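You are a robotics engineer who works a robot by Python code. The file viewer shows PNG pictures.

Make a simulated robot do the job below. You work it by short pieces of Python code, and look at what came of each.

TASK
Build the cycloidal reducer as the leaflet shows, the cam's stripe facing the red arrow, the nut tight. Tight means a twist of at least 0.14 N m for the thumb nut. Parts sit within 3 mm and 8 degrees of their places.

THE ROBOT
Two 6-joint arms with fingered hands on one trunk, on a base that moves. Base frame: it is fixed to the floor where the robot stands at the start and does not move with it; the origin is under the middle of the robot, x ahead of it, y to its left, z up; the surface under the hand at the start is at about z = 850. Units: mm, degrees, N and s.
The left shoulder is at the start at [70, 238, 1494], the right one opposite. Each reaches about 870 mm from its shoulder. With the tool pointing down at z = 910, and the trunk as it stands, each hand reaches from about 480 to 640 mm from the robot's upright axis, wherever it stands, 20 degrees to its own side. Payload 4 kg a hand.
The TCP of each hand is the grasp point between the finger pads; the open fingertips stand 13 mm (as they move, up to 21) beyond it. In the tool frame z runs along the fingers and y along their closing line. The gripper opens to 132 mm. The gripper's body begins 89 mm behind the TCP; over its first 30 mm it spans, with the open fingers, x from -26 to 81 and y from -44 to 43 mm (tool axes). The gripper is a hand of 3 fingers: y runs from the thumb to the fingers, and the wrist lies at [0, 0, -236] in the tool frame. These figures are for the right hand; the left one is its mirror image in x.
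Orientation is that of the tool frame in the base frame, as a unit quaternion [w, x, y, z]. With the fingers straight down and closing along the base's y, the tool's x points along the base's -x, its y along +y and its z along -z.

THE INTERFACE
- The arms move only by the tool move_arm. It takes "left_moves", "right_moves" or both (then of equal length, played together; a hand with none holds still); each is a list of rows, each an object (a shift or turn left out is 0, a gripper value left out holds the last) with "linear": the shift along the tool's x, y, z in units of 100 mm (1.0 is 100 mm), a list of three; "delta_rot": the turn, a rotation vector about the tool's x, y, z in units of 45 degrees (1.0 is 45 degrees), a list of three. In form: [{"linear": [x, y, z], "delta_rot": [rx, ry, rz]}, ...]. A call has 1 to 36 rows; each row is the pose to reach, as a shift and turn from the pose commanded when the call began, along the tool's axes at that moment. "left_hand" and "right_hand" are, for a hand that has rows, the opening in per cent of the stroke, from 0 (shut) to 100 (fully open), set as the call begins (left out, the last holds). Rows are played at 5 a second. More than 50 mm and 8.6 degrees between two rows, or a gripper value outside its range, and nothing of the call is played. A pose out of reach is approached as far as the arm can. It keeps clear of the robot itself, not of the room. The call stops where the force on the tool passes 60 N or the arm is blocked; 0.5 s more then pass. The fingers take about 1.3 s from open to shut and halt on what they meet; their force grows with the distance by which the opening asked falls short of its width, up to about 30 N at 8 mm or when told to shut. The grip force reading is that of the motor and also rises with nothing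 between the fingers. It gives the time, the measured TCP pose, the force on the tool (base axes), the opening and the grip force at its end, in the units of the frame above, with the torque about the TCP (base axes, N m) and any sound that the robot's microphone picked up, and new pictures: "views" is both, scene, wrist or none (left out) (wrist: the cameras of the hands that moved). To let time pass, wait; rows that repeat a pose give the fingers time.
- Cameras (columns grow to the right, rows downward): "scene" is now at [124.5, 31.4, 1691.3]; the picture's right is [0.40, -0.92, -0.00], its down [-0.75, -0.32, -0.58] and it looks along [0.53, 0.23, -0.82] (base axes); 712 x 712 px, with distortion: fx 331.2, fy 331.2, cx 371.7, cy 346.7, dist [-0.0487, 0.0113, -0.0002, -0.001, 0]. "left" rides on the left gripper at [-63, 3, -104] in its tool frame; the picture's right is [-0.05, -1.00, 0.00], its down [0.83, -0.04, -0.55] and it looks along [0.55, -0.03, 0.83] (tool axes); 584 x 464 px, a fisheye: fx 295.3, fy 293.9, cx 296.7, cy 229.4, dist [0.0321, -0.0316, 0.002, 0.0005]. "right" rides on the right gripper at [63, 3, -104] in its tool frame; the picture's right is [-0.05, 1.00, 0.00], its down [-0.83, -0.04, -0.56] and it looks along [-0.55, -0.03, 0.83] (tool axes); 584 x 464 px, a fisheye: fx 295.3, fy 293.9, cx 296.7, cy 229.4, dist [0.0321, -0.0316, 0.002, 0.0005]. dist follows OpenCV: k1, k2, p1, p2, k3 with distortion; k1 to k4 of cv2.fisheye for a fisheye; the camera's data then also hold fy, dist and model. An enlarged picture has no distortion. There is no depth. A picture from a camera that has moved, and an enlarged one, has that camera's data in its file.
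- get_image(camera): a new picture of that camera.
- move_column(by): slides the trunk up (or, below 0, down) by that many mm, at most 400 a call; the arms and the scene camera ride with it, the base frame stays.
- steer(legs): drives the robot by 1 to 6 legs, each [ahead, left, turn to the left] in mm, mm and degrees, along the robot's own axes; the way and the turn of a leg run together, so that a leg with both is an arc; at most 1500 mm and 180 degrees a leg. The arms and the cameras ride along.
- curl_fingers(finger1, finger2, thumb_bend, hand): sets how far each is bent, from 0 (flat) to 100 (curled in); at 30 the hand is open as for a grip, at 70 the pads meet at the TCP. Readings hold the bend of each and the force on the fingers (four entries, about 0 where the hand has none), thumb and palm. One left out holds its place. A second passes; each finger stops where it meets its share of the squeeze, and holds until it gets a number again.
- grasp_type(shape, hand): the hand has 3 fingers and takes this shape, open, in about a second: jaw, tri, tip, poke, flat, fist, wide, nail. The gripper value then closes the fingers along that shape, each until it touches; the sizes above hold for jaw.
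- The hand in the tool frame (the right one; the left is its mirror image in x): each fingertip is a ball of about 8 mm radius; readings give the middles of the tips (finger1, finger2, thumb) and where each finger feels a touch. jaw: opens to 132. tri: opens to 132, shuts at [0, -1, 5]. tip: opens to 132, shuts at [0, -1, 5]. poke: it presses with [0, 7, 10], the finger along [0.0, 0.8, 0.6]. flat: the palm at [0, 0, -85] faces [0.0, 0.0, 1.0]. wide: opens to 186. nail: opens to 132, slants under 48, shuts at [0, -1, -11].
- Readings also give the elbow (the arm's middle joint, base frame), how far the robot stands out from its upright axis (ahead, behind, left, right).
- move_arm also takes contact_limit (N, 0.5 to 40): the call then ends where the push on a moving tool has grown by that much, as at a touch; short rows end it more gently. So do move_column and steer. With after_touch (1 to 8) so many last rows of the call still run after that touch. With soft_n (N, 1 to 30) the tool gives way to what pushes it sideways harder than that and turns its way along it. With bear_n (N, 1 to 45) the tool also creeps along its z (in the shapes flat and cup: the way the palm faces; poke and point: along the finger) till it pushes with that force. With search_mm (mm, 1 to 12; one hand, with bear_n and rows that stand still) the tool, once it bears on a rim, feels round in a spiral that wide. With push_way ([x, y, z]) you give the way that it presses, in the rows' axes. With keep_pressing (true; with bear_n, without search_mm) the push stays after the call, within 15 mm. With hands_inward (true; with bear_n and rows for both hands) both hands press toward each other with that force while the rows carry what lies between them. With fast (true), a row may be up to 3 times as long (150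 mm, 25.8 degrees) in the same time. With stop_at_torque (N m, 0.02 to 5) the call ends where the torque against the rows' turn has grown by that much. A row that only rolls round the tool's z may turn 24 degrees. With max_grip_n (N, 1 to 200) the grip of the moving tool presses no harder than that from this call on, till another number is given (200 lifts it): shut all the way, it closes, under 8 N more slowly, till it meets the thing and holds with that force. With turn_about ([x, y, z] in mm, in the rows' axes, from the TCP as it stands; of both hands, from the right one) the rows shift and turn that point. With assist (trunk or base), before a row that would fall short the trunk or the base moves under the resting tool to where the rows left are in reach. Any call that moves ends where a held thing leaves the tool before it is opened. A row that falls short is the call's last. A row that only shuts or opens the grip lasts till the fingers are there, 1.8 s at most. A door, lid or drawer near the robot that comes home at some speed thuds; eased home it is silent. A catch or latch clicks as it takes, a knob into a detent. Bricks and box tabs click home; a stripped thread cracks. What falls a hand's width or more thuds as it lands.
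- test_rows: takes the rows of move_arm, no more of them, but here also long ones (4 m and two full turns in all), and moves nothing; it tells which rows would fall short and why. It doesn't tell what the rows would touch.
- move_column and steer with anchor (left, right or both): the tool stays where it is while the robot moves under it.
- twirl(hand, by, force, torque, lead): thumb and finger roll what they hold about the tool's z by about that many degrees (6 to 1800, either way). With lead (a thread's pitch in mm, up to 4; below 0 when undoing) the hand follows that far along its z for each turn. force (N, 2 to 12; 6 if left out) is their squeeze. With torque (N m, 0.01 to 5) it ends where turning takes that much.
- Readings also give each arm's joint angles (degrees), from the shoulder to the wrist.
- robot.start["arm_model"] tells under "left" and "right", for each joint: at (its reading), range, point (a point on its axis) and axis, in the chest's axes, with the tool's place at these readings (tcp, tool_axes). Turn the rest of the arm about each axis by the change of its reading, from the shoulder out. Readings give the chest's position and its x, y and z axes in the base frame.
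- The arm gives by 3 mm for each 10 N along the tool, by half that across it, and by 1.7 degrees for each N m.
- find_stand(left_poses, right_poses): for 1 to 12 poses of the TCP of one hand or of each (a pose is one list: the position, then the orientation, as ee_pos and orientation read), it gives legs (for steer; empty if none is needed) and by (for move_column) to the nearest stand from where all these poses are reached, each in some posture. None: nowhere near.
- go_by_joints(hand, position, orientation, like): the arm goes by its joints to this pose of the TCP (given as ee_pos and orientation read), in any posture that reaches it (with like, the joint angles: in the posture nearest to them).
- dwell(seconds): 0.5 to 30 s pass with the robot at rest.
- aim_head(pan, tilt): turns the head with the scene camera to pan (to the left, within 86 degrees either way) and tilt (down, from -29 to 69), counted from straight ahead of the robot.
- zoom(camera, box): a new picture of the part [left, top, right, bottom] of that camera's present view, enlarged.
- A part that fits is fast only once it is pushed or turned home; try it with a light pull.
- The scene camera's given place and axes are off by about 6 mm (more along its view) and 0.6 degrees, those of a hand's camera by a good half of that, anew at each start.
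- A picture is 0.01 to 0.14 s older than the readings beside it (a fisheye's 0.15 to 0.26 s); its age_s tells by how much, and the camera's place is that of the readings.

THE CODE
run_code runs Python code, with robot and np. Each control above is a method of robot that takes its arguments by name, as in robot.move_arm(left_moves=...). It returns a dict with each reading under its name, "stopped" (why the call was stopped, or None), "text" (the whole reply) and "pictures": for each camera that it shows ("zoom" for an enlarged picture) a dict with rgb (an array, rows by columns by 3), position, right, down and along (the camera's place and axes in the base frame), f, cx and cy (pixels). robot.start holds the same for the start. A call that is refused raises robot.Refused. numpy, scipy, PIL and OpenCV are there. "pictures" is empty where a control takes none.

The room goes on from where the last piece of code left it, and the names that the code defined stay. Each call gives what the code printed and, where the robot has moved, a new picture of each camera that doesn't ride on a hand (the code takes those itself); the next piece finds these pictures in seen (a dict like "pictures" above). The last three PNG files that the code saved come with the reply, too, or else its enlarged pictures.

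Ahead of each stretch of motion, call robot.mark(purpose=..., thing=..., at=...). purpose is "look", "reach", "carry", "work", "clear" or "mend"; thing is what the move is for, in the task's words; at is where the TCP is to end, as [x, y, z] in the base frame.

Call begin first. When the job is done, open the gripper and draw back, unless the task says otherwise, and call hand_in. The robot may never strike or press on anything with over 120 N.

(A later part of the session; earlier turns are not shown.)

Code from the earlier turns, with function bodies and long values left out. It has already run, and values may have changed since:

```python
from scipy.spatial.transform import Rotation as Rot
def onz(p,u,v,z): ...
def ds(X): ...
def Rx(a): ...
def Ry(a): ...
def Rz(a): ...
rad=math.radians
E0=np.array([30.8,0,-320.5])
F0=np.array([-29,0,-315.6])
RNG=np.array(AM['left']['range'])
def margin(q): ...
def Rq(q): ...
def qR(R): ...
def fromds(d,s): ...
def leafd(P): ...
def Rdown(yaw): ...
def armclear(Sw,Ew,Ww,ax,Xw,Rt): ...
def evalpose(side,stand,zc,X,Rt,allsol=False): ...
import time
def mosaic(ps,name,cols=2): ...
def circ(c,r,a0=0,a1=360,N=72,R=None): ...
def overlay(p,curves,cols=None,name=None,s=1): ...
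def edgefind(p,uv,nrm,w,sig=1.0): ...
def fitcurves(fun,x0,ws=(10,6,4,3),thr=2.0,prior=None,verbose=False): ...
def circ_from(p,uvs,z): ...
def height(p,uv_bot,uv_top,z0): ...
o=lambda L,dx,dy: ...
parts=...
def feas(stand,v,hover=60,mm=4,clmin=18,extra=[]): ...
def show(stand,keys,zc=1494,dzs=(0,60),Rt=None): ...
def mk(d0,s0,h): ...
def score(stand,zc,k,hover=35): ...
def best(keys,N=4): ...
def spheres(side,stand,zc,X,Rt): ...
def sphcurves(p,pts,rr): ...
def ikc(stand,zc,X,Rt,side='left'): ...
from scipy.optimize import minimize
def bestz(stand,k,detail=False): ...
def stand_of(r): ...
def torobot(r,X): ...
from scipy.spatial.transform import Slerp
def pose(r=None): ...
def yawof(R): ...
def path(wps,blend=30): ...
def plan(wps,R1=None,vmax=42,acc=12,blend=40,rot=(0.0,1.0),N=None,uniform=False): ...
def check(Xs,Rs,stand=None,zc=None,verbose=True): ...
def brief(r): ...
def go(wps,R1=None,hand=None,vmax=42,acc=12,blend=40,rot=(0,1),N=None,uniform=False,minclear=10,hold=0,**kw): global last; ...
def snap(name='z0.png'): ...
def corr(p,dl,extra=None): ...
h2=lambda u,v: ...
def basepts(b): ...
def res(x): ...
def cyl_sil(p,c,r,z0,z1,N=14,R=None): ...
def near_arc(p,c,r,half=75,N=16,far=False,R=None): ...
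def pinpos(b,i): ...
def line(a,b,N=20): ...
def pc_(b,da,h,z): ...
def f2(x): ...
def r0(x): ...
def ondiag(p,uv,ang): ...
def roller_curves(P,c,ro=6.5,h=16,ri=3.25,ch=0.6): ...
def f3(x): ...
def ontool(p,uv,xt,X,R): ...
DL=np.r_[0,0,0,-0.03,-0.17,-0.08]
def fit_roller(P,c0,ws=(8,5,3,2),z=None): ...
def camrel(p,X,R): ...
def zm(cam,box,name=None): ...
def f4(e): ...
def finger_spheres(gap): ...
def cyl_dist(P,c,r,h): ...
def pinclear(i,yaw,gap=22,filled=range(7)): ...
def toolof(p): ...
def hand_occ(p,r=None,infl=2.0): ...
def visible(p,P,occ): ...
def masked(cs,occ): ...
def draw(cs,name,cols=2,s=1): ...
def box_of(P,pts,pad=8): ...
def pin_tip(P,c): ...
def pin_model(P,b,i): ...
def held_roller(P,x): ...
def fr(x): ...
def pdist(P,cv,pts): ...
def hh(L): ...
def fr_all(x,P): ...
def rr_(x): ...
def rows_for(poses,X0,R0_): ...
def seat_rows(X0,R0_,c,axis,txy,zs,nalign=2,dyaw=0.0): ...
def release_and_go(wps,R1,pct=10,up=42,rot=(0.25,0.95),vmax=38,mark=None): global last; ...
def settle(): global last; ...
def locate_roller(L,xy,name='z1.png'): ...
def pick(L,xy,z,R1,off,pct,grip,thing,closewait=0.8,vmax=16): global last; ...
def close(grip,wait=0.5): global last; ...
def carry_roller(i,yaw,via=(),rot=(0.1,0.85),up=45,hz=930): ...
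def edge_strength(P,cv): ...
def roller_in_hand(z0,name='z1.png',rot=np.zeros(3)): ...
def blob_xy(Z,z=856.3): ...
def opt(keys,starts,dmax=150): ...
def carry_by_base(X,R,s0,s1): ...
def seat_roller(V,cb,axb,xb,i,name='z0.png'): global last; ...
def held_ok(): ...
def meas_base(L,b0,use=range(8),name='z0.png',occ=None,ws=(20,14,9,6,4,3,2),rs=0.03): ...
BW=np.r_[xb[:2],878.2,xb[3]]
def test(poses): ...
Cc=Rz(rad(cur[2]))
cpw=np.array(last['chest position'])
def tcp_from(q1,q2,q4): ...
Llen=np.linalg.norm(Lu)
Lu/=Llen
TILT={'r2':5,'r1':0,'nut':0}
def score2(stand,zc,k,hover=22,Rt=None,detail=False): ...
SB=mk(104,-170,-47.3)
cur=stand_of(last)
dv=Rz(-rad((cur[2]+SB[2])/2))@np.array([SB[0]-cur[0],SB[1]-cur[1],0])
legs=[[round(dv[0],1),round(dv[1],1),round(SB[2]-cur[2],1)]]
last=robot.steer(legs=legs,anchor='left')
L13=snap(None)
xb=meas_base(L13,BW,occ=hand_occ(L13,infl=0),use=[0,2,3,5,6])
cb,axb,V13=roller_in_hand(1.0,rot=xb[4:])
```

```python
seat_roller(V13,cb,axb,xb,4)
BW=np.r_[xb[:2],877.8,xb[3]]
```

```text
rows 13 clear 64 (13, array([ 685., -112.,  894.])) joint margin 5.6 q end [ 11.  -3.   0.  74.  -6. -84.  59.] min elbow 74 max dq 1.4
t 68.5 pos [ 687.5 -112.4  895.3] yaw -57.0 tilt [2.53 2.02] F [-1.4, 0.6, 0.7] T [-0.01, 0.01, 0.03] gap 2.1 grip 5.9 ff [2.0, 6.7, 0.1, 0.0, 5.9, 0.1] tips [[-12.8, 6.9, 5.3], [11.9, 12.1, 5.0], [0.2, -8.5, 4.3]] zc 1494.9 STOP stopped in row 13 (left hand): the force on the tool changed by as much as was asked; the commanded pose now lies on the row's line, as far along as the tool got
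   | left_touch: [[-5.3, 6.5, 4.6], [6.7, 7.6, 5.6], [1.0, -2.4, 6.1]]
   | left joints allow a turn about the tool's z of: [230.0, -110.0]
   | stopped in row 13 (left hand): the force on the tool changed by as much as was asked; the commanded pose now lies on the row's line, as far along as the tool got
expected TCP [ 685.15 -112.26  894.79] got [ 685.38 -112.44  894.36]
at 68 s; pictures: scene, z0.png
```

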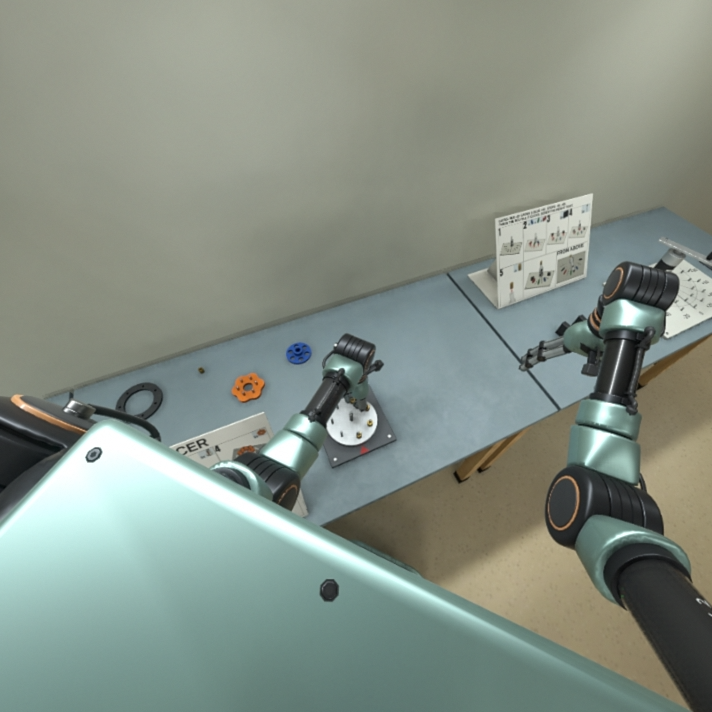

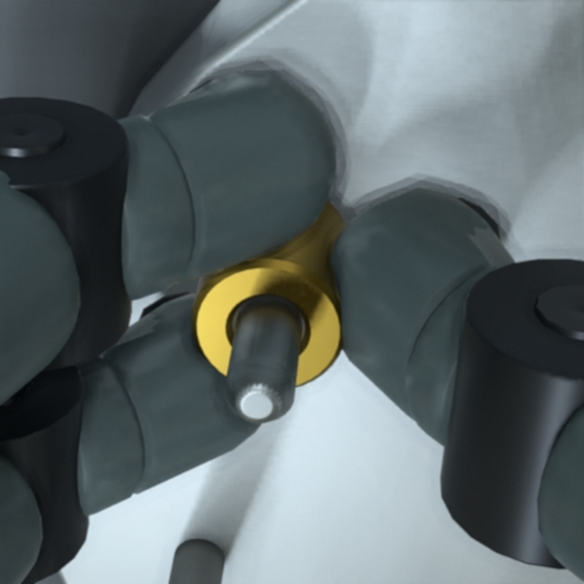

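```python
filled=[6,5,0,4]
def pathscore(X0,R0_,wps,R1,rot,zc=1494,stand=None,blend=25,n_=22):
    pts,L=path([X0]+list(wps),blend); s=np.linspace(0,1,n_); Xs=np.stack([np.interp(s*L[-1],L,pts[:,j]) for j in range(3)],1)
    Rs=Slerp([0,1],Rot.from_matrix([R0_,R1]))(np.clip((s-rot[0])/(rot[1]-rot[0]),0,1)).as_matrix(); cs=[]
    for X,R in zip(Xs,Rs):
        r=ikc(stand or stand_of(last),zc,X,R)
        if r is None: cs.append(-60); continue
        m=margin(r[0]); cs.append(min(r[1],m.min()*7,(r[0][3]-24)*3,(80-r[0][1])*3,leafd(X)[0]-45))
    return np.array(cs),L[-1]
def optpath(X0,R0_,pre,mids,post,R1,rot=(0.15,0.9),zmin=None,cap=34,zc=1494):
    mids=np.array(mids,float); zmin=np.array(zmin if zmin is not None else [900]*len(mids))
    def f(v):
        m=v.reshape(-1,3); cs,L=pathscore(X0,R0_,list(pre)+list(m)+list(post),R1,rot,zc)
        return (np.maximum(0,cap-cs)**2).sum()/10+L*0.05+(np.maximum(0,zmin-m[:,2])**2).sum()
    r=minimize(f,mids.ravel(),method='Powell',options=dict(maxfev=700,xtol=1,ftol=1e-3,direc=np.eye(mids.size)*15))
    m=r.x.reshape(-1,3); cs,L=pathscore(X0,R0_,list(pre)+list(m)+list(post),R1,rot,zc); print('via',np.round(m).tolist(),'len',round(L),'scores',np.round(cs).astype(int).tolist()); return list(pre)+list(m)+list(post)
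cur=stand_of(last)
for zc in (1400,1390,1380,1370): print(zc,[ (np.round(r[0][[0,1,3,5]]).tolist(),round(r[1])) if r else None for r in (ikc(cur,zc,(806,343,z),Rdown(-15)) for z in (866,890))])
X,R=pose(); Rt=Rdown(-15); Ha=np.array([807.5,341,892+108])
t0=time.time(); W=optpath(X,R,[X+[0,0,52]],[(710,0,970),(760,180,990)],[Ha],Rt,zmin=[950,930]); print(time.time()-t0)
```

```text
1400 [([26.0, 48.0, 30.0, -72.0], 50), ([20.0, 51.0, 39.0, -76.0], 46)]
1390 [([23.0, 49.0, 34.0, -74.0], 38), ([19.0, 52.0, 42.0, -78.0], 38)]
1380 [([21.0, 50.0, 38.0, -76.0], 28), ([17.0, 53.0, 45.0, -79.0], 31)]
1370 [([19.0, 51.0, 41.0, -77.0], 20), ([16.0, 54.0, 47.0, -80.0], 24)]
via [[661.0, -10.0, 970.0], [747.0, 193.0, 987.0]] len 533 scores [43, 41, 45, 56, 46, 38, 36, 33, 34, 38, 46, 57, 69, 81, 92, 95, 90, 86, 83, 82, 82, 59]
1.5060439109802246
at 68 s; pictures: none, as the robot has not moved
```

```python
W[-1]=np.array([807.5,341,997.])
release_and_go(W[1:],Rt,pct=12,up=52,rot=(0.15,0.9),mark=('roller','roller',(806,343,866)))
last=robot.move_column(by=-105); brief(last)
settle(); L14=snap('z0.png'); xy=locate_roller(L14,(806,343))
```

```text
rows 19 clear 34 (13, array([672.,  16., 972.])) joint margin 5.9 q end [ 19.  52.   0.  43.  49. -78.  64.] min elbow 43 max dq 8.2
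t 69.7 pos [ 686.  -113.1  894.8] yaw -57.0 tilt [2.53 2.02] F [0.1, 0.4, 1.0] T [-0.02, 0.01, 0.0] gap 20.1 grip 0.0 ff [0.0, 0.0, 0.0, 0.0, 0.8, 0.0] tips [[-11.8, 15.5, 4.9], [12.4, 17.1, 5.4], [0.0, -19.4, 4.0]] zc 1494.9  
   | left_mean force: [-0.15, 0.72, 0.51]
   | left_touch: [-, -, [-2.9, -22.4, 14.2]]
   | right_mean force: [0.08, -0.07, 0.03]
   | left joints allow a turn about the tool's z of: [230.0, -110.0]
t 74.5 pos [806.6 340.8 997.7] yaw -15.1 tilt [0. 0.] F [0.3, -0.9, 0.6] T [0.0, 0.01, 0.03] gap 16.3 grip 0.0 ff [0.0, 0.1, 0.0, 0.0, 0.1, 0.1] tips [[-11.8, 15.5, 4.9], [11.5, 16.0, 4.5], [-0.2, -18.1, 4.2]] zc 1493.7  
   | left joints allow a turn about the tool's z of: [230.0, -100.0]
t 76.3 pos [806.  341.2 893.7] yaw -15.1 tilt [-0.1   0.13] F [0.3, 0.3, 0.5] T [0.0, -0.01, -0.01] gap 16.3 grip 0.0 ff [0.0, 0.0, 0.1, 0.0, 0.0, 0.0] tips [[-11.8, 15.5, 4.9], [11.5, 16.0, 4.5], [-0.2, -18.1, 4.2]] zc 1389.8  
roller [809.04 343.75] (0.22, 100) blob [808.69 343.37] expected (806, 343)
at 77 s; pictures: scene, z0.png, z1.png
```

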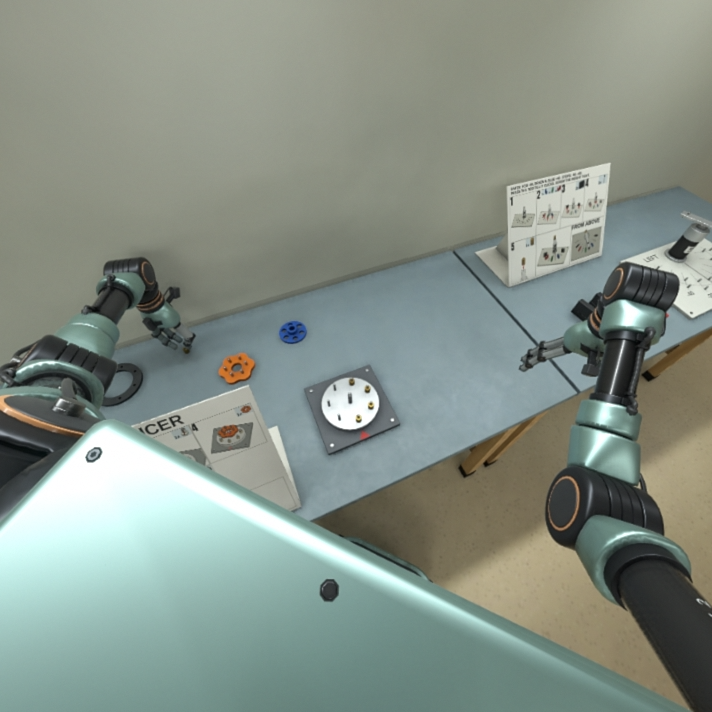

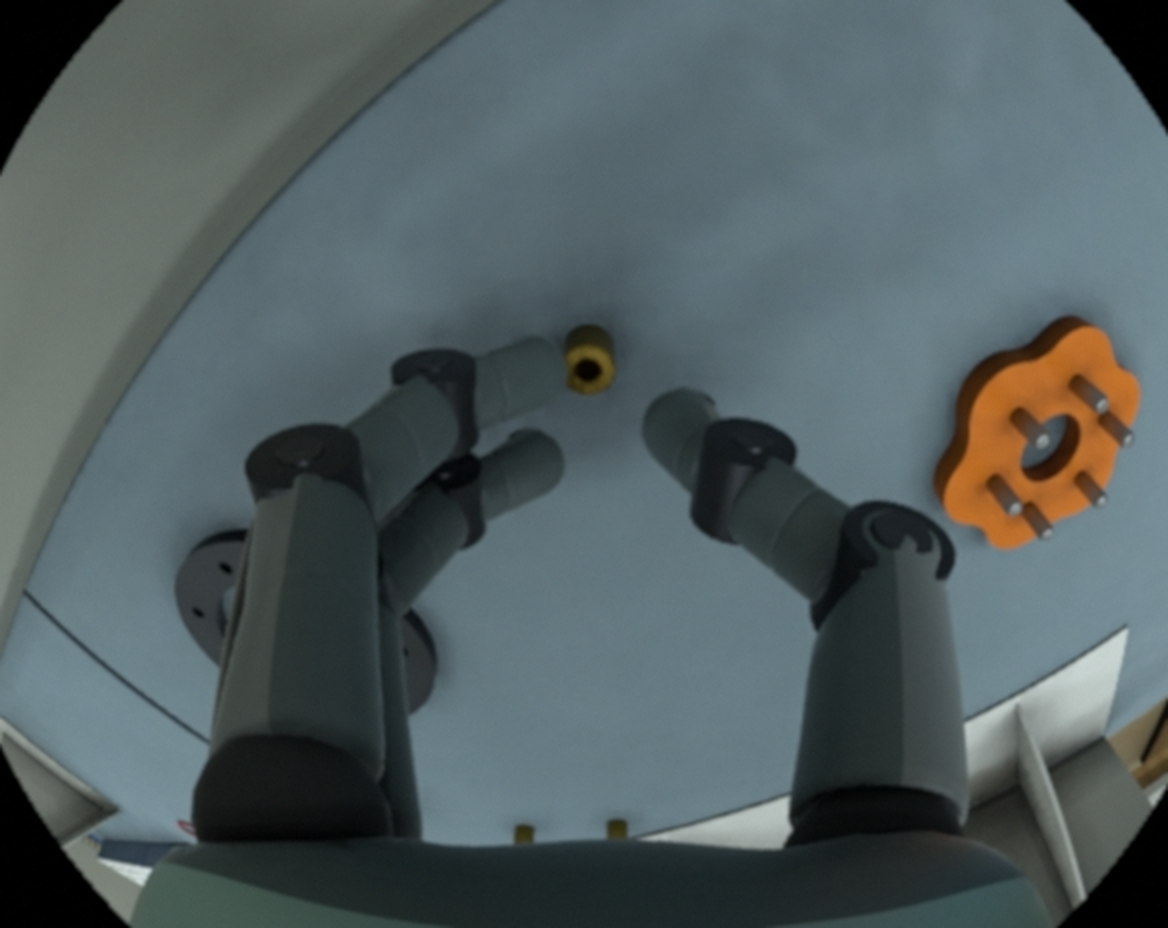

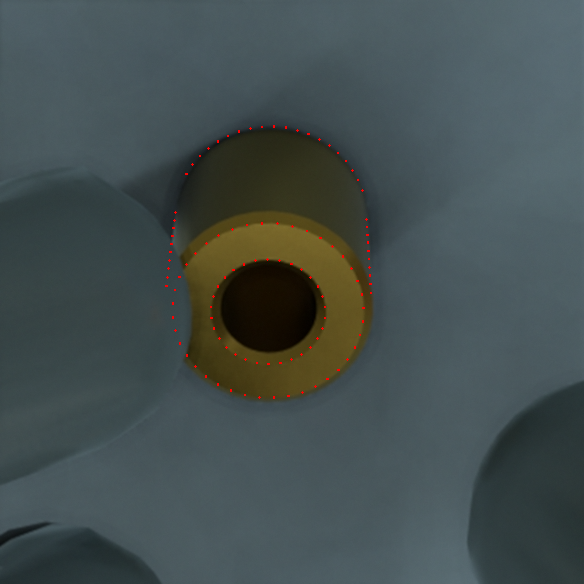

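```python
for uv in [(495,2),(350,120),(200,290),(25,590)]: print(ds(onz(corr(L14,DL),*h2(*uv),848)))
print('camera',ds(L14['position']))
Vdisc3=zm('left',[460,150,580,280])
S14=zm('scene',[90,240,230,380],'z0.png')
```

```text
[966.43 -24.   848.  ]
[966.25  22.06 848.  ]
[964.68  92.4  848.  ]
[963.61 368.87 848.  ]
camera [929.33 -27.35 997.2 ]
at 77 s; pictures: z0.png
```

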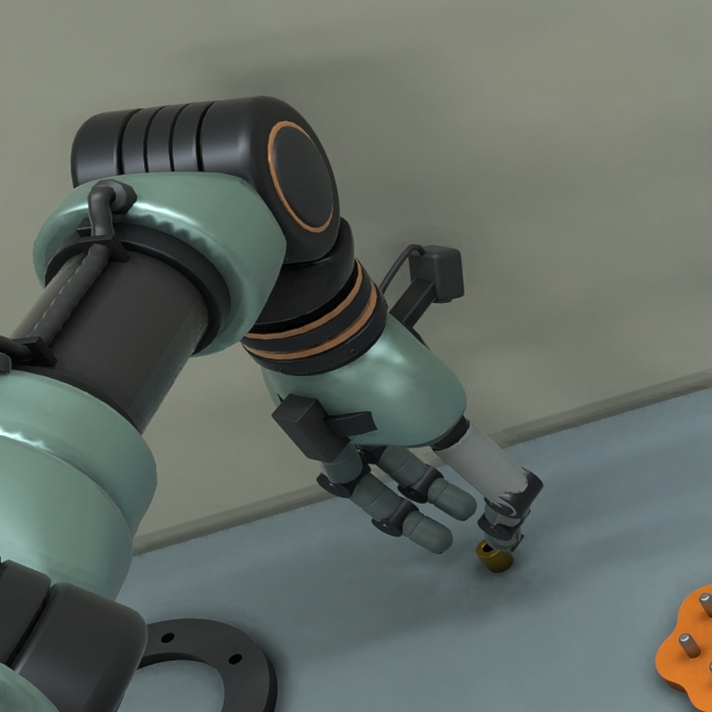

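```python
GOFF=np.array([1.2,1.2,0])
pick(L14,xy,865.5,Rdown(-15),GOFF,19,7,'roller',vmax=12)
close(7,wait=0)
V8=zm('left',[255,175,335,255],'z2.png'); zg=toolof(V8)[0][2]; print('grasp z',zg)
if not held_ok(): settle(); brief(last)
assert held_ok()
c=pinpos(BW,3); robot.mark(purpose='carry',thing='roller',at=[float(c[0]),float(c[1]),895.])
last=robot.move_column(by=float(-last['trunk travel left (down, up)'][1]*-1) if False else 105); brief(last); print(last['trunk travel left (down, up)'])
X,R=pose(); Rt=Rdown(-10); tg=np.r_[c[:2],931]-Rt@np.array([1.6,2,0])
W=optpath(X,R,[],[(745,190,980),(680,20,970)],[tg+[0,0,22],tg],Rt,zmin=[920,945])
def carry_to(W,Rt,rot=(0.1,0.85),vmax=38):
    go(W,Rt,vmax=vmax,acc=9,blend=25,rot=rot); settle(); return snap(None)
L15=carry_to(W,Rt)
xb=meas_base(L15,BW); cb,axb,V15=roller_in_hand(zg-864.4,rot=xb[4:]); print('pin',pinpos(xb,3))
```

```text
rows 5 clear 38 (17, array([807., 343., 890.])) joint margin 30.4 q end [ 25.  49.   0.  32.  45. -74.  59.] min elbow 32 max dq 3.3
t 78.1 pos [807.1 341.1 864.9] yaw -15.1 tilt [-0.11  0.02] F [-0.2, -0.4, 0.7] T [-0.04, 0.04, -0.01] gap 25.0 grip 0.2 ff [0.0, 0.0, 0.0, 0.1, 0.5, 0.1] tips [[-12.6, 21.0, 4.9], [11.5, 21.1, 4.8], [0.8, -21.7, 3.9]] zc 1389.8  
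   | left_touch: [-, -, [-1.0, -24.0, 15.1]]
   | left joints allow a turn about the tool's z of: [230.0, -110.0]
t 79.4 pos [807.9 342.9 864.7] yaw -15.1 tilt [0. 0.] F [0.2, 0.5, 1.8] T [-0.01, 0.02, -0.03] gap 1.4 grip 7.5 ff [1.8, 1.0, 0.0, 0.1, 2.5, 0.1] tips [[-12.0, 6.8, 5.9], [12.3, 14.2, 5.2], [-0.2, -9.8, 5.3]] zc 1389.8  
   | left_mean force: [0.18, -0.4, 1.59]
   | left_touch: [[-7.0, 4.8, 7.8], [7.0, 8.9, 4.8], [-0.1, -4.4, 8.4]]
   | right_mean force: [-0.09, -0.2, 0.24]
   | left joints allow a turn about the tool's z of: [230.0, -110.0]
grasp z 865.6200642133974
t 81.2 pos [808.9 340.9 968.4] yaw -15.1 tilt [0. 0.] F [-0.2, -0.8, 0.3] T [0.0, 0.02, 0.0] gap 1.4 grip 7.1 ff [2.6, 6.2, 0.0, 0.0, 6.0, 0.0] tips [[-12.0, 6.8, 5.3], [12.2, 13.0, 4.4], [-0.3, -7.9, 4.2]] zc 1492.7  
   | left_touch: [[-4.3, 7.3, 4.5], [8.0, 8.6, 5.0], [1.0, -1.1, 2.9]]
[-940.0, 0.0]
via [[744.0, 173.0, 975.0], [676.0, -1.0, 985.0]] len 460 scores [25, 59, 84, 93, 94, 96, 96, 91, 86, 78, 69, 61, 53, 45, 39, 35, 34, 34, 34, 35, 40, 37]
  rows 17 clear 33 (13, array([674., -26., 974.])) joint margin 12.4 q end [  5.   3.   0.  88.   3. -93. 105.] min elbow 36 max dq 9.2
t 85.7 pos [671.  -68.1 930.4] yaw -9.8 tilt [-0.32  0.26] F [0.5, 0.2, -0.3] T [0.0, 0.0, 0.05] gap 1.1 grip 6.9 ff [2.8, 7.1, 0.0, 0.0, 6.0, 0.0] tips [[-12.0, 6.8, 5.3], [12.2, 13.0, 4.4], [-0.3, -7.9, 4.2]] zc 1491.5  
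   | left_touch: [[-4.7, 7.9, 4.2], [7.2, 8.8, 4.7], [1.0, -0.8, 4.2]]
   | left joints allow a turn about the tool's z of: [270.0, -60.0]
base [ 636.31 -106.14  877.4  -157.44] rot [-0.02  0.    0.  ] (0.41, 232) pins [1, 2, 3, 4, 5, 6]
in hand [ 3.3   4.96  1.16  3.38 -1.53] (0.5, 121) bottom [668.4  -63.61 913.24] axis [-0.01  0.06  1.  ]
pin [669.59 -68.82 877.4 ]
at 86 s; pictures: scene, z2.png, z0.png, z1.png
```

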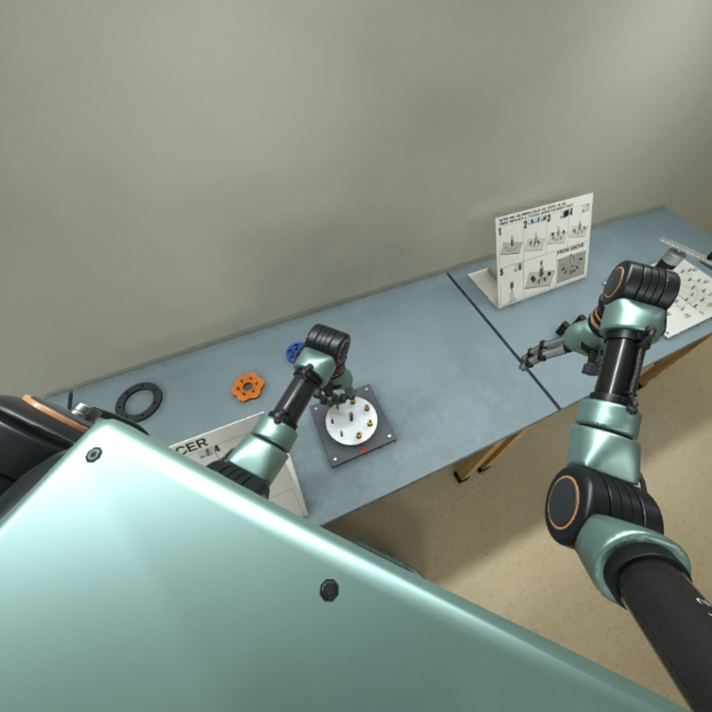

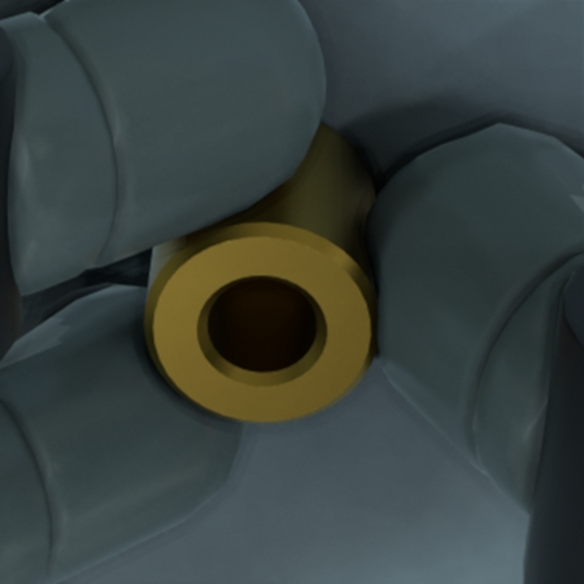

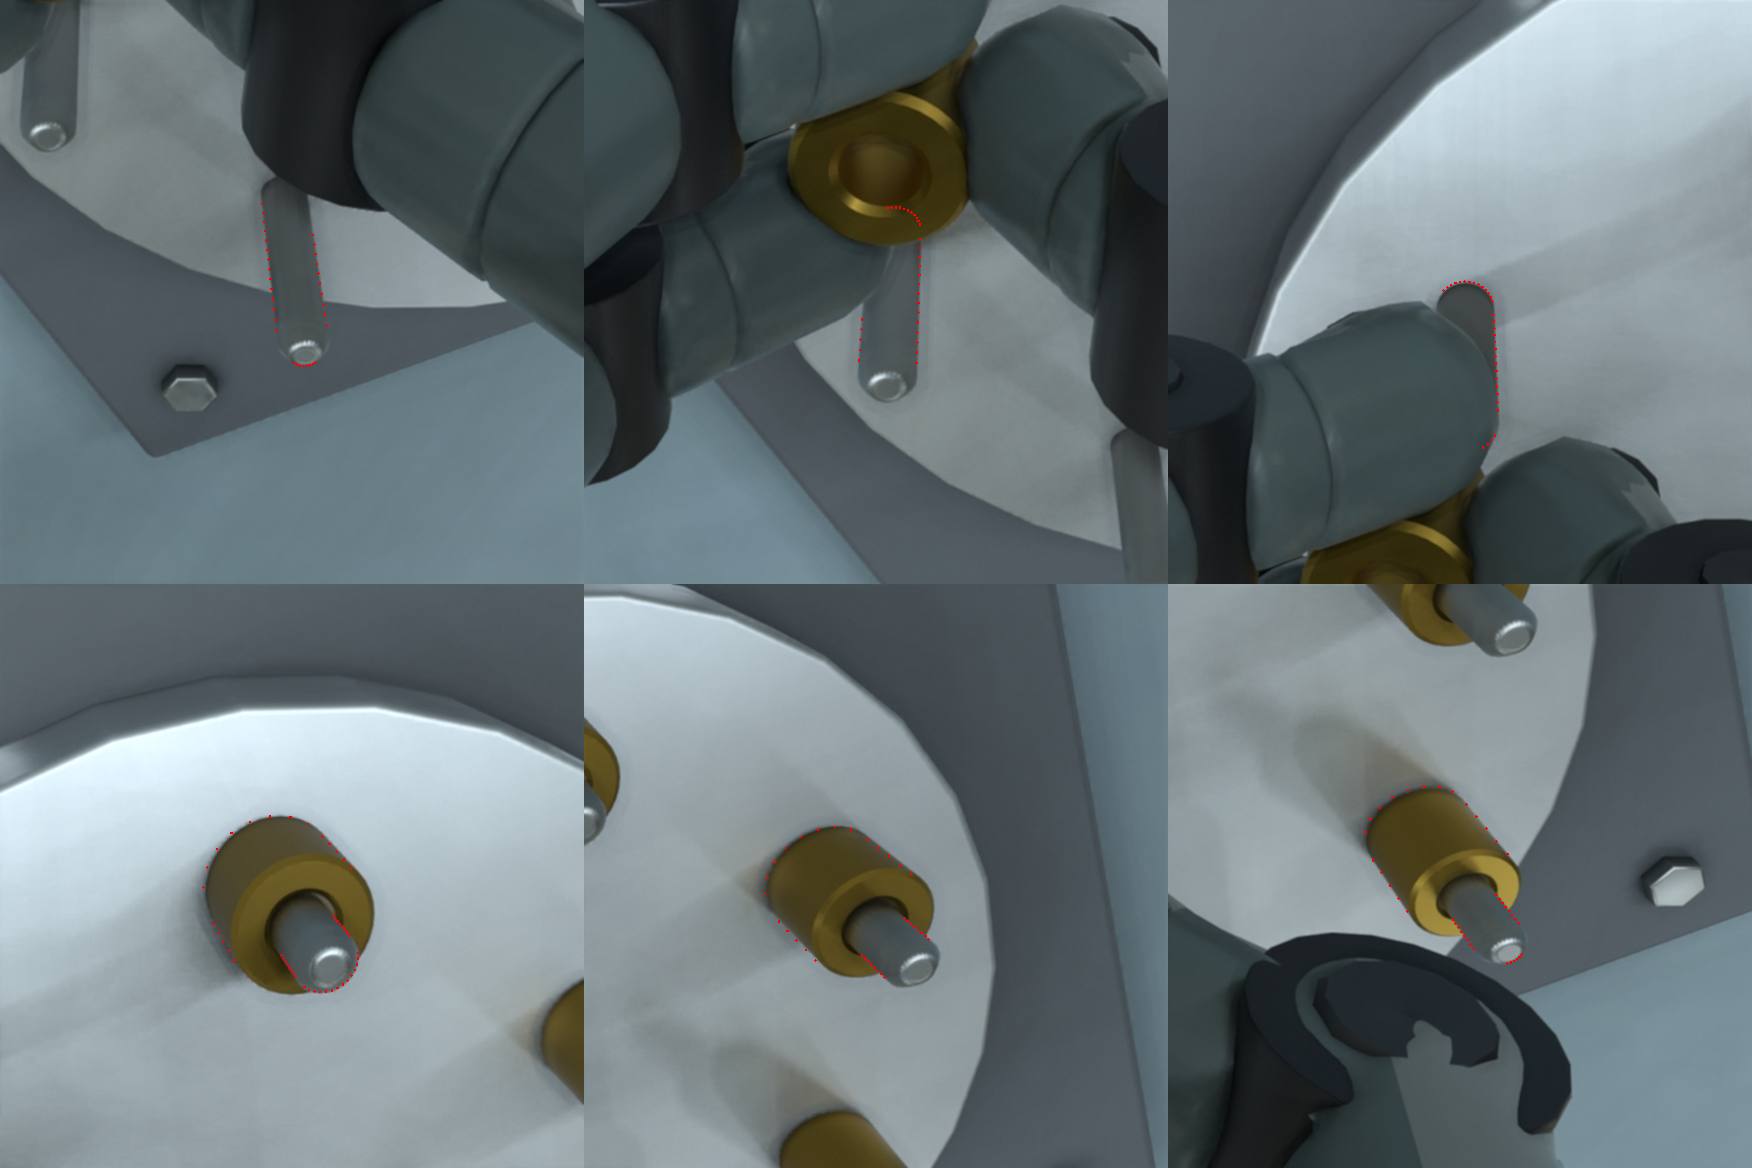

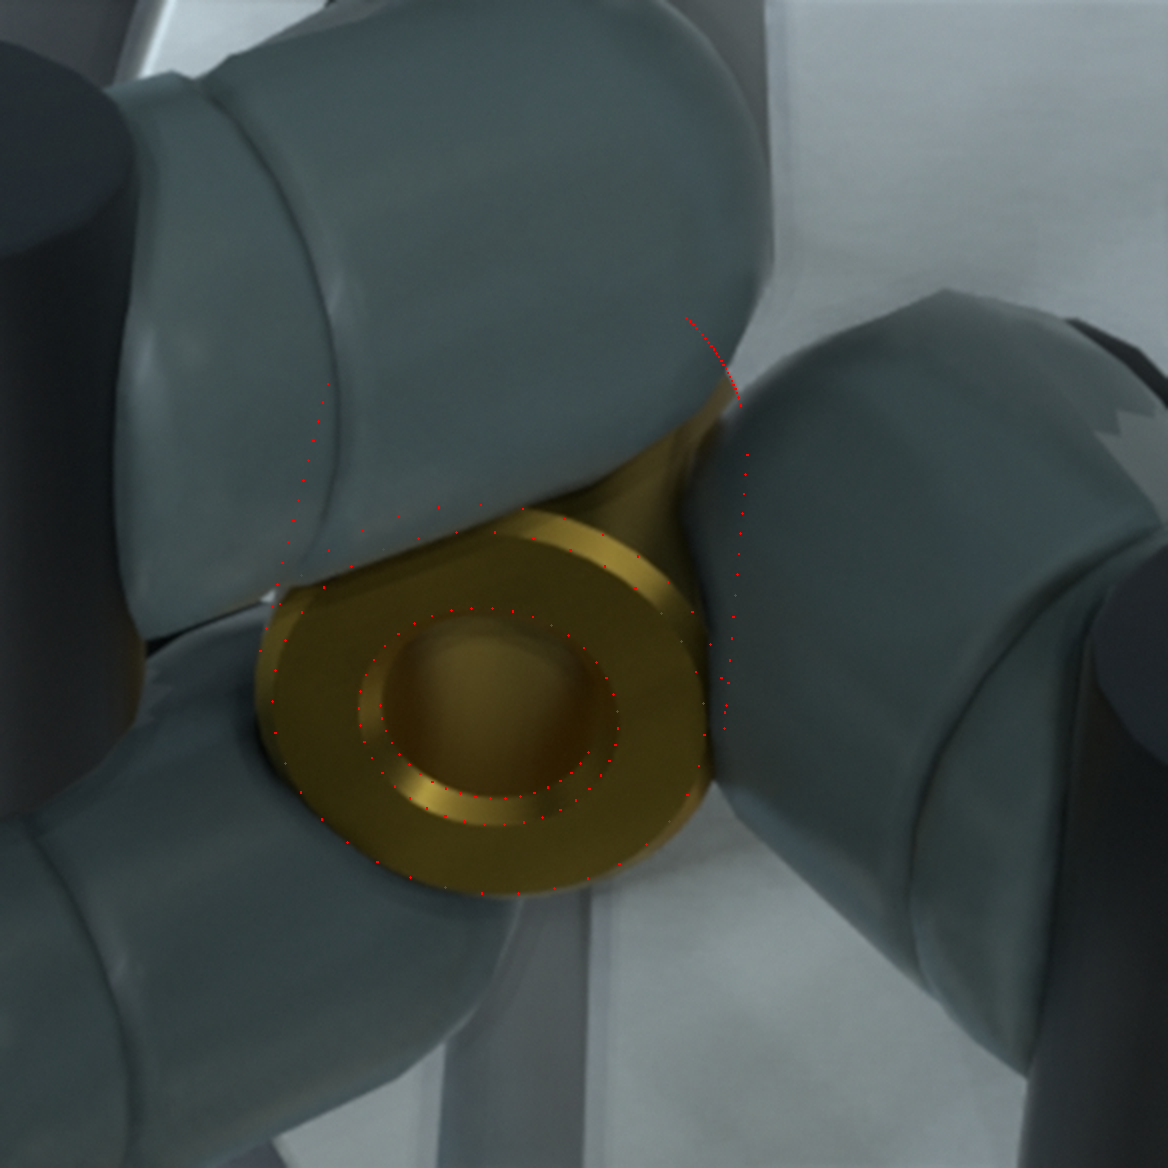

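```python
def seat_roller(V,cb,axb,xb,i,name='z0.png'):
    global last
    X,R=toolof(V); pp=pinpos(xb,i); zb=xb[2]; h0=cb[2]-zb
    zs=[zb+h for h in (h0-1.0,h0-2.5,31.0,28.6,25.8,21.3,16.3,11.3,6.7,3.2,1.2,0,-0.6)]
    rows,poses=seat_rows(X,R,cb,axb,pp[:2],zs); cl,mm=check([p[0] for p in poses],[p[1] for p in poses]); assert cl>8 and mm>1
    last=robot.move_arm(left_moves=rows,contact_limit=3); brief(last)
    V=zm('left',[235,155,355,275],name); print('expected TCP',poses[-2][0],'got',toolof(V)[0])
seat_roller(V15,cb,axb,xb,3)
```

```text
rows 13 clear 40 (13, array([672., -74., 894.])) joint margin 9.8 q end [  8.   1.   0.  78.  -2. -89. 105.] min elbow 78 max dq 2.7
t 89.0 pos [673.7 -75.  894.8] yaw -9.7 tilt [-0.73  3.51] F [-0.8, -0.3, 1.6] T [0.01, 0.04, 0.01] gap 1.4 grip 5.9 ff [2.8, 7.3, 0.0, 0.0, 7.2, 0.0] tips [[-12.0, 6.8, 5.3], [12.2, 13.0, 4.4], [-0.3, -7.9, 4.2]] zc 1491.6  
   | left_touch: [[-4.4, 6.6, 4.9], [7.0, 9.2, 5.0], [0.3, -3.0, 7.0]]
   | left joints allow a turn about the tool's z of: [270.0, -60.0]
expected TCP [672.02 -74.33 894.66] got [673.34 -74.83 896.55]
at 89 s; pictures: scene, z0.png
```

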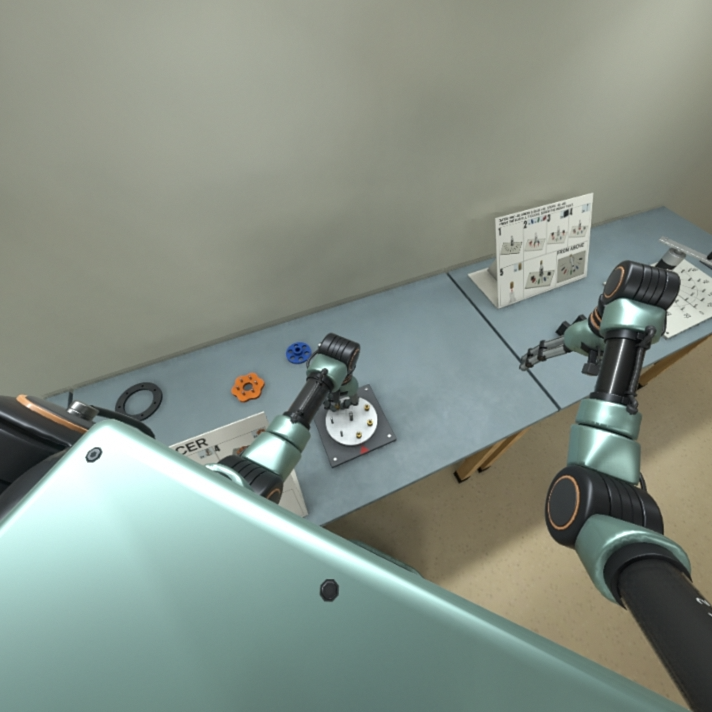

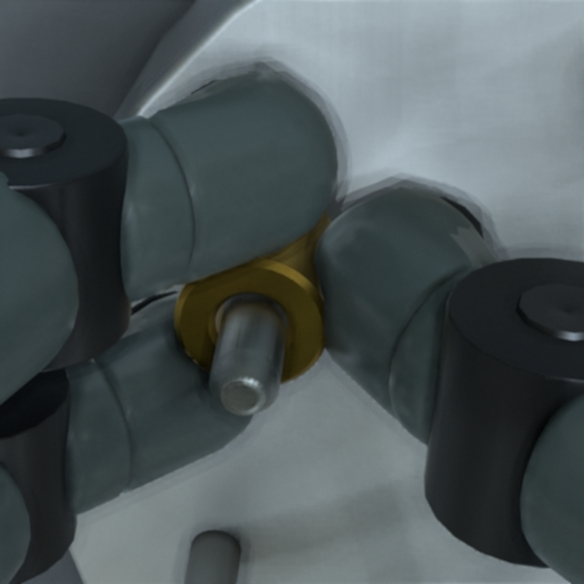

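```python
filled=[6,5,0,4,3]
X,R=pose(); Rt=Rdown(15); tg=np.array([485.5,460,865.8])-Rt@GOFF
W=optpath(X,R,[X+[0,0,50]],[(660,20,975),(640,230,930),(560,400,895)],[tg+[0,0,22]],Rt,zmin=[950,900,892],zc=1492)
rows,Xs,Rs=plan(W,Rt,40,9,25,(0.15,0.9)); check(Xs,Rs)
for Xk,Rk in zip(Xs,Rs): r=ikc(stand_of(last),1492,Xk,Rk); print('   ',np.round(Xk),np.round(r[0]),round(r[1]),r[2])
print(robot.test_rows(left_moves=rows)['text'])
```

```text
via [[628.0, 42.0, 968.0], [594.0, 167.0, 933.0], [554.0, 312.0, 895.0]] len 620 scores [40, 45, 43, 34, 34, 37, 37, 34, 39, 43, 47, 50, 49, 49, 50, 48, 43, 37, 34, 35, 34, 39]
  rows 20 clear 34 (25, array([621.,  67., 961.])) joint margin 4.7 q end [-61.  65.   0.  68. 106. -28.  84.] min elbow 68 max dq 11.4
    [674. -75. 901.] [  8.   1.   0.  80.  -2. -90. 105.] 41 13
    [674. -75. 916.] [  8.   1.   0.  83.  -2. -92. 105.] 44 13
    [672. -70. 939.] [  7.   1.   0.  88.  -2. -97. 105.] 46 13
    [661. -43. 951.] [   3.    5.    0.   94.    2. -100.  105.] 37 12
    [647.  -7. 958.] [  -2.   11.    0.  101.    8. -100.  108.] 34 12
    [633.  30. 965.] [  -7.   18.    0.  106.   16. -100.  113.] 38 12
    [621.  67. 961.] [-13.  27.   0. 108.  24. -95. 118.] 34 25
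    [611. 103. 951.] [-19.  35.   0. 108.  31. -88. 123.] 39 24
    [602. 140. 940.] [-25.  42.   0. 107.  37. -80. 126.] 44 24
    [592. 176. 930.] [-31.  49.   0. 105.  43. -71. 129.] 50 24
    [581. 213. 921.] [-37.  56.   0. 102.  48. -62. 131.] 49 20
    [571. 250. 911.] [-43.  60.   0.  98.  53. -53. 131.] 49 20
    [561. 287. 901.] [-47.  63.   0.  94.  59. -45. 129.] 51 20
    [549. 323. 895.] [-51.  66.   0.  89.  66. -39. 125.] 53 20
    [533. 359. 893.] [-57.  68.   0.  85.  75. -32. 119.] 54 20
    [516. 395. 891.] [-60.  69.   0.  80.  86. -28. 109.] 56 20
    [503. 423. 890.] [-61.  68.   0.  75.  95. -27.  99.] 55 8
    [494. 443. 889.] [-61.  66.   0.  72. 102. -27.  90.] 54 8
    [489. 455. 888.] [-61.  66.   0.  69. 105. -28.  86.] 52 8
    [487. 459. 888.] [-60.  65.   0.  68. 106. -28.  84.] 52 8
every row is in reach
left fingertips at the last pose, as now bent (base frame): [[496.0, 469.0, 883.0], [472.0, 469.0, 883.0], [489.0, 451.0, 884.0]]
at 89 s; pictures: scene
```

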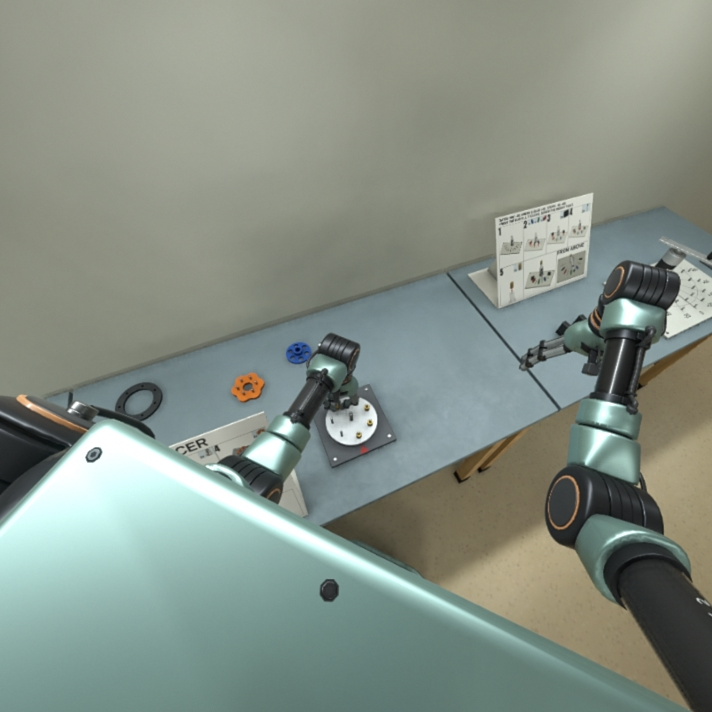

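```python
W[1]=np.array([634,42,970.]); W[2]=np.array([604,168,936.]); W[3]=np.array([560,314,896.])
release_and_go(W[1:],Rt,pct=13,up=50,rot=(0.15,0.9),mark=('roller','roller',tg))
settle(); L16=snap('z0.png'); xy=locate_roller(L16,(485.5,460))
```

```text
rows 21 clear 33 (12, array([652., -11., 959.])) joint margin 4.9 q end [-61.  65.   0.  68. 106. -28.  84.] min elbow 68 max dq 10.4
t 90.5 pos [673.3 -73.7 895.4] yaw -9.7 tilt [-0.62  3.5 ] F [0.7, 0.9, 2.6] T [-0.05, -0.01, -0.02] gap 21.1 grip 0.0 ff [0.0, 0.0, 0.0, 0.0, 3.0, 0.0] tips [[-12.5, 16.7, 5.6], [12.1, 16.8, 5.0], [-0.3, -19.6, 4.5]] zc 1491.6  
   | left_mean force: [0.09, 0.34, 1.63]
   | left_touch: [-, -, [-5.7, -22.0, 14.4]]
   | right_mean force: [-0.23, -0.23, 0.11]
   | left joints allow a turn about the tool's z of: [270.0, -60.0]
t 95.7 pos [486.3 458.3 887.2] yaw 14.6 tilt [-0.11 -0.01] F [0.3, 0.3, 0.7] T [0.05, 0.05, 0.0] gap 16.2 grip 0.0 ff [0.1, 0.0, 0.1, 0.0, 0.0, 0.1] tips [[-11.9, 16.0, 6.4], [12.1, 16.8, 5.0], [-0.2, -18.2, 4.2]] zc 1491.4  
   | left joints allow a turn about the tool's z of: [250.0, -90.0]
roller [488.3  456.86] (0.34, 110) blob [488.07 456.67] expected (485.5, 460)
at 96 s; pictures: scene, z0.png, z1.png
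```

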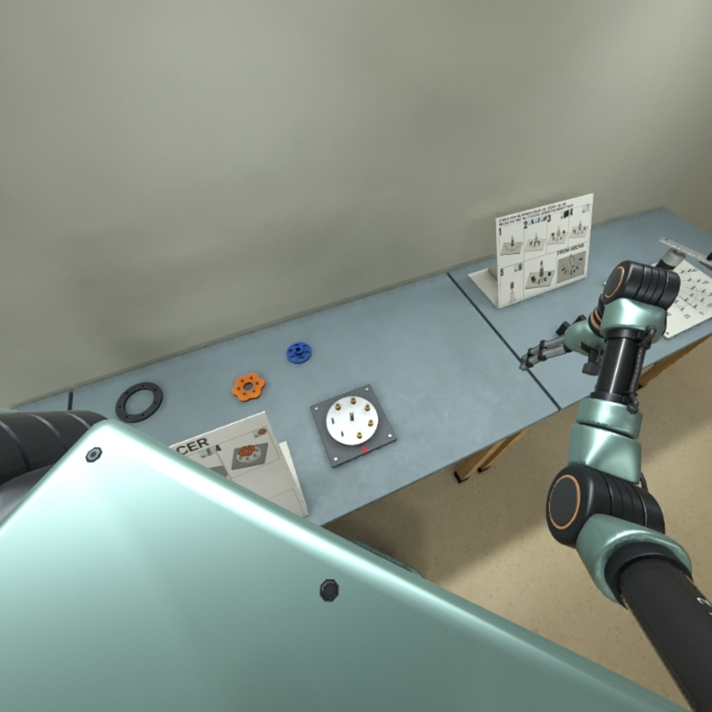

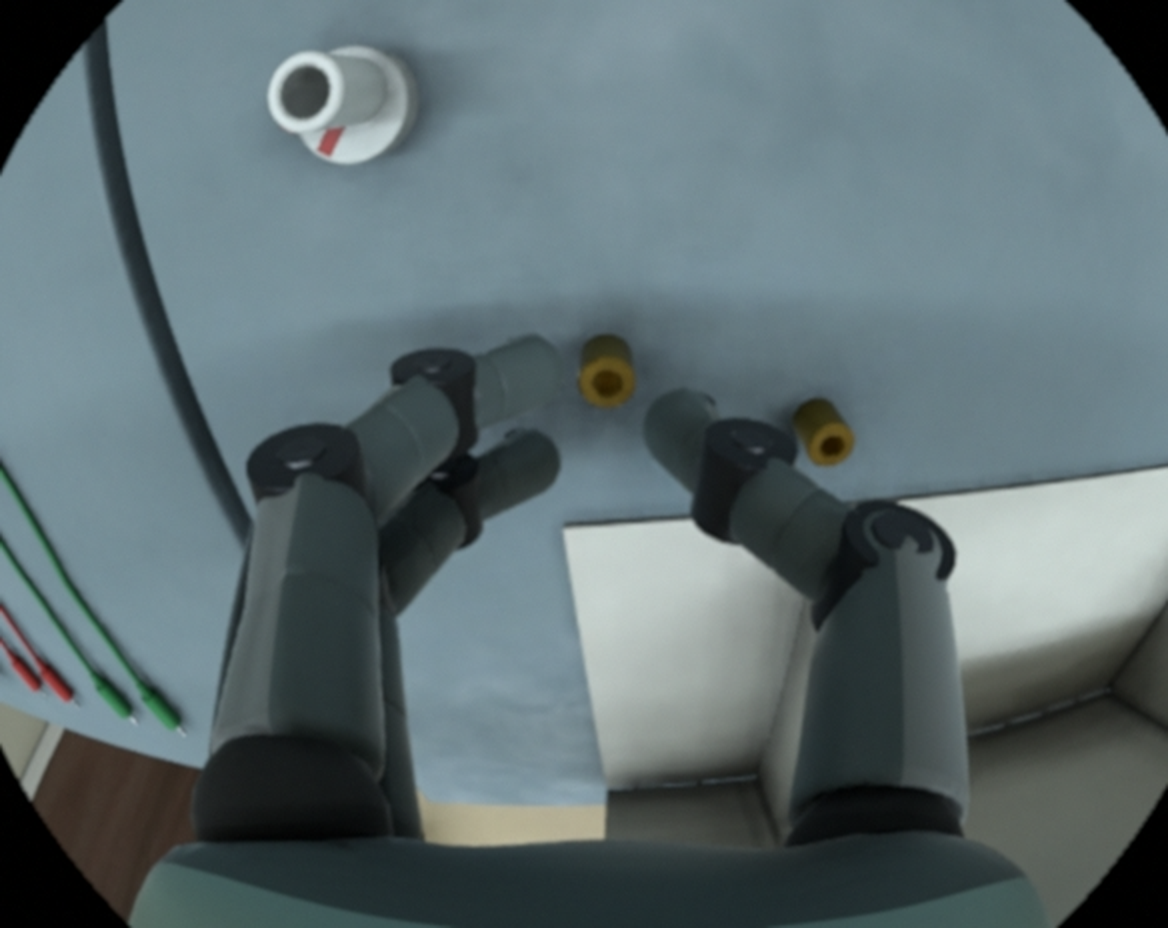

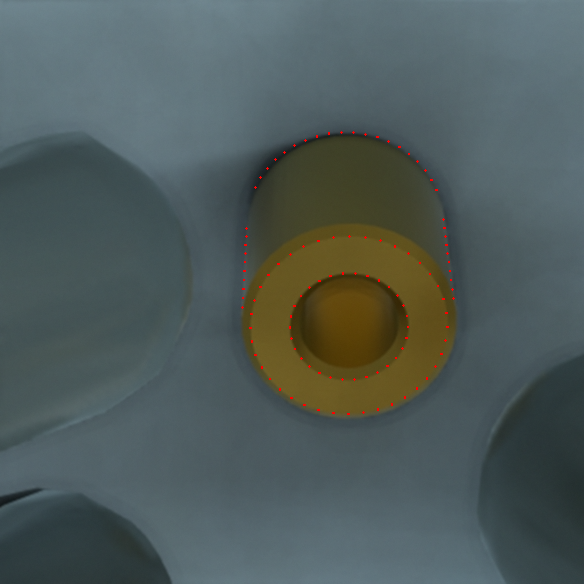

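```python
Vcam=zm('left',[125,8,220,95]); xy2=locate_roller(L16,(489.5,394),name=None); print('leaflet foot',ds(onz(corr(L16,DL),*h2(564,527),850)))
GOFF=np.array([1.8,1.6,0])
pick(L16,xy,866,Rdown(15),GOFF,19,7,'roller',vmax=10)
close(7,wait=0)
V8=zm('left',[255,175,335,255],'z2.png'); zg=toolof(V8)[0][2]; print('grasp z',zg)
if not held_ok(): settle(); brief(last)
assert held_ok()
c=pinpos(BW,1); robot.mark(purpose='carry',thing='roller',at=[float(c[0]),float(c[1]),895.])
X,R=pose(); Rt=Rdown(30); tg=np.r_[c[:2],931]-Rt@np.array([2,3,0])
W=optpath(X,R,[X+[0,0,21]],[(560,314,898),(604,168,936),(620,30,968)],[tg+[0,0,24],tg],Rt,zmin=[895,900,950],zc=1492)
L17=carry_to(W,Rt)
xb=meas_base(L17,BW); cb,axb,V17=roller_in_hand(zg-864.4,rot=xb[4:]); print('pin',pinpos(xb,1))
```

```text
Traceback (most recent call last):
  File "code73", line 2, in <module>
    Vcam=zm('left',[125,8,220,95]); xy2=locate_roller(L16,(489.5,394),name=None); print('leaflet foot',ds(onz(corr(L16,DL),*h2(564,527),850)))
                                        ~~~~~~~~~~~~~^^^^^^^^^^^^^^^^^^^^^^^^^^^
  File "code44", line 26, in locate_roller
    x,q=fitcurves(f,c0[:2],ws=(6,4,3,2),thr=1.0); draw(f(x),name,1); print('roller',x,q,'blob',c0[:2],'expected',xy); return x
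                                                  ~~~~^^^^^^^^^^^^^
  File "code40", line 28, in draw
    mosaic([overlay(p,c,s=s) for p,c in groups.values()],name,cols)
    ~~~~~~^^^^^^^^^^^^^^^^^^^^^^^^^^^^^^^^^^^^^^^^^^^^^^^^^^^^^^^^^
  File "code11", line 6, in mosaic
    Image.fromarray(M).save(name)
    ~~~~~~~~~~~~~~~~~~~~~~~^^^^^^
ValueError: unknown file extension:
at 96 s; pictures: 323_zoom.png, 324_zoom.png
```

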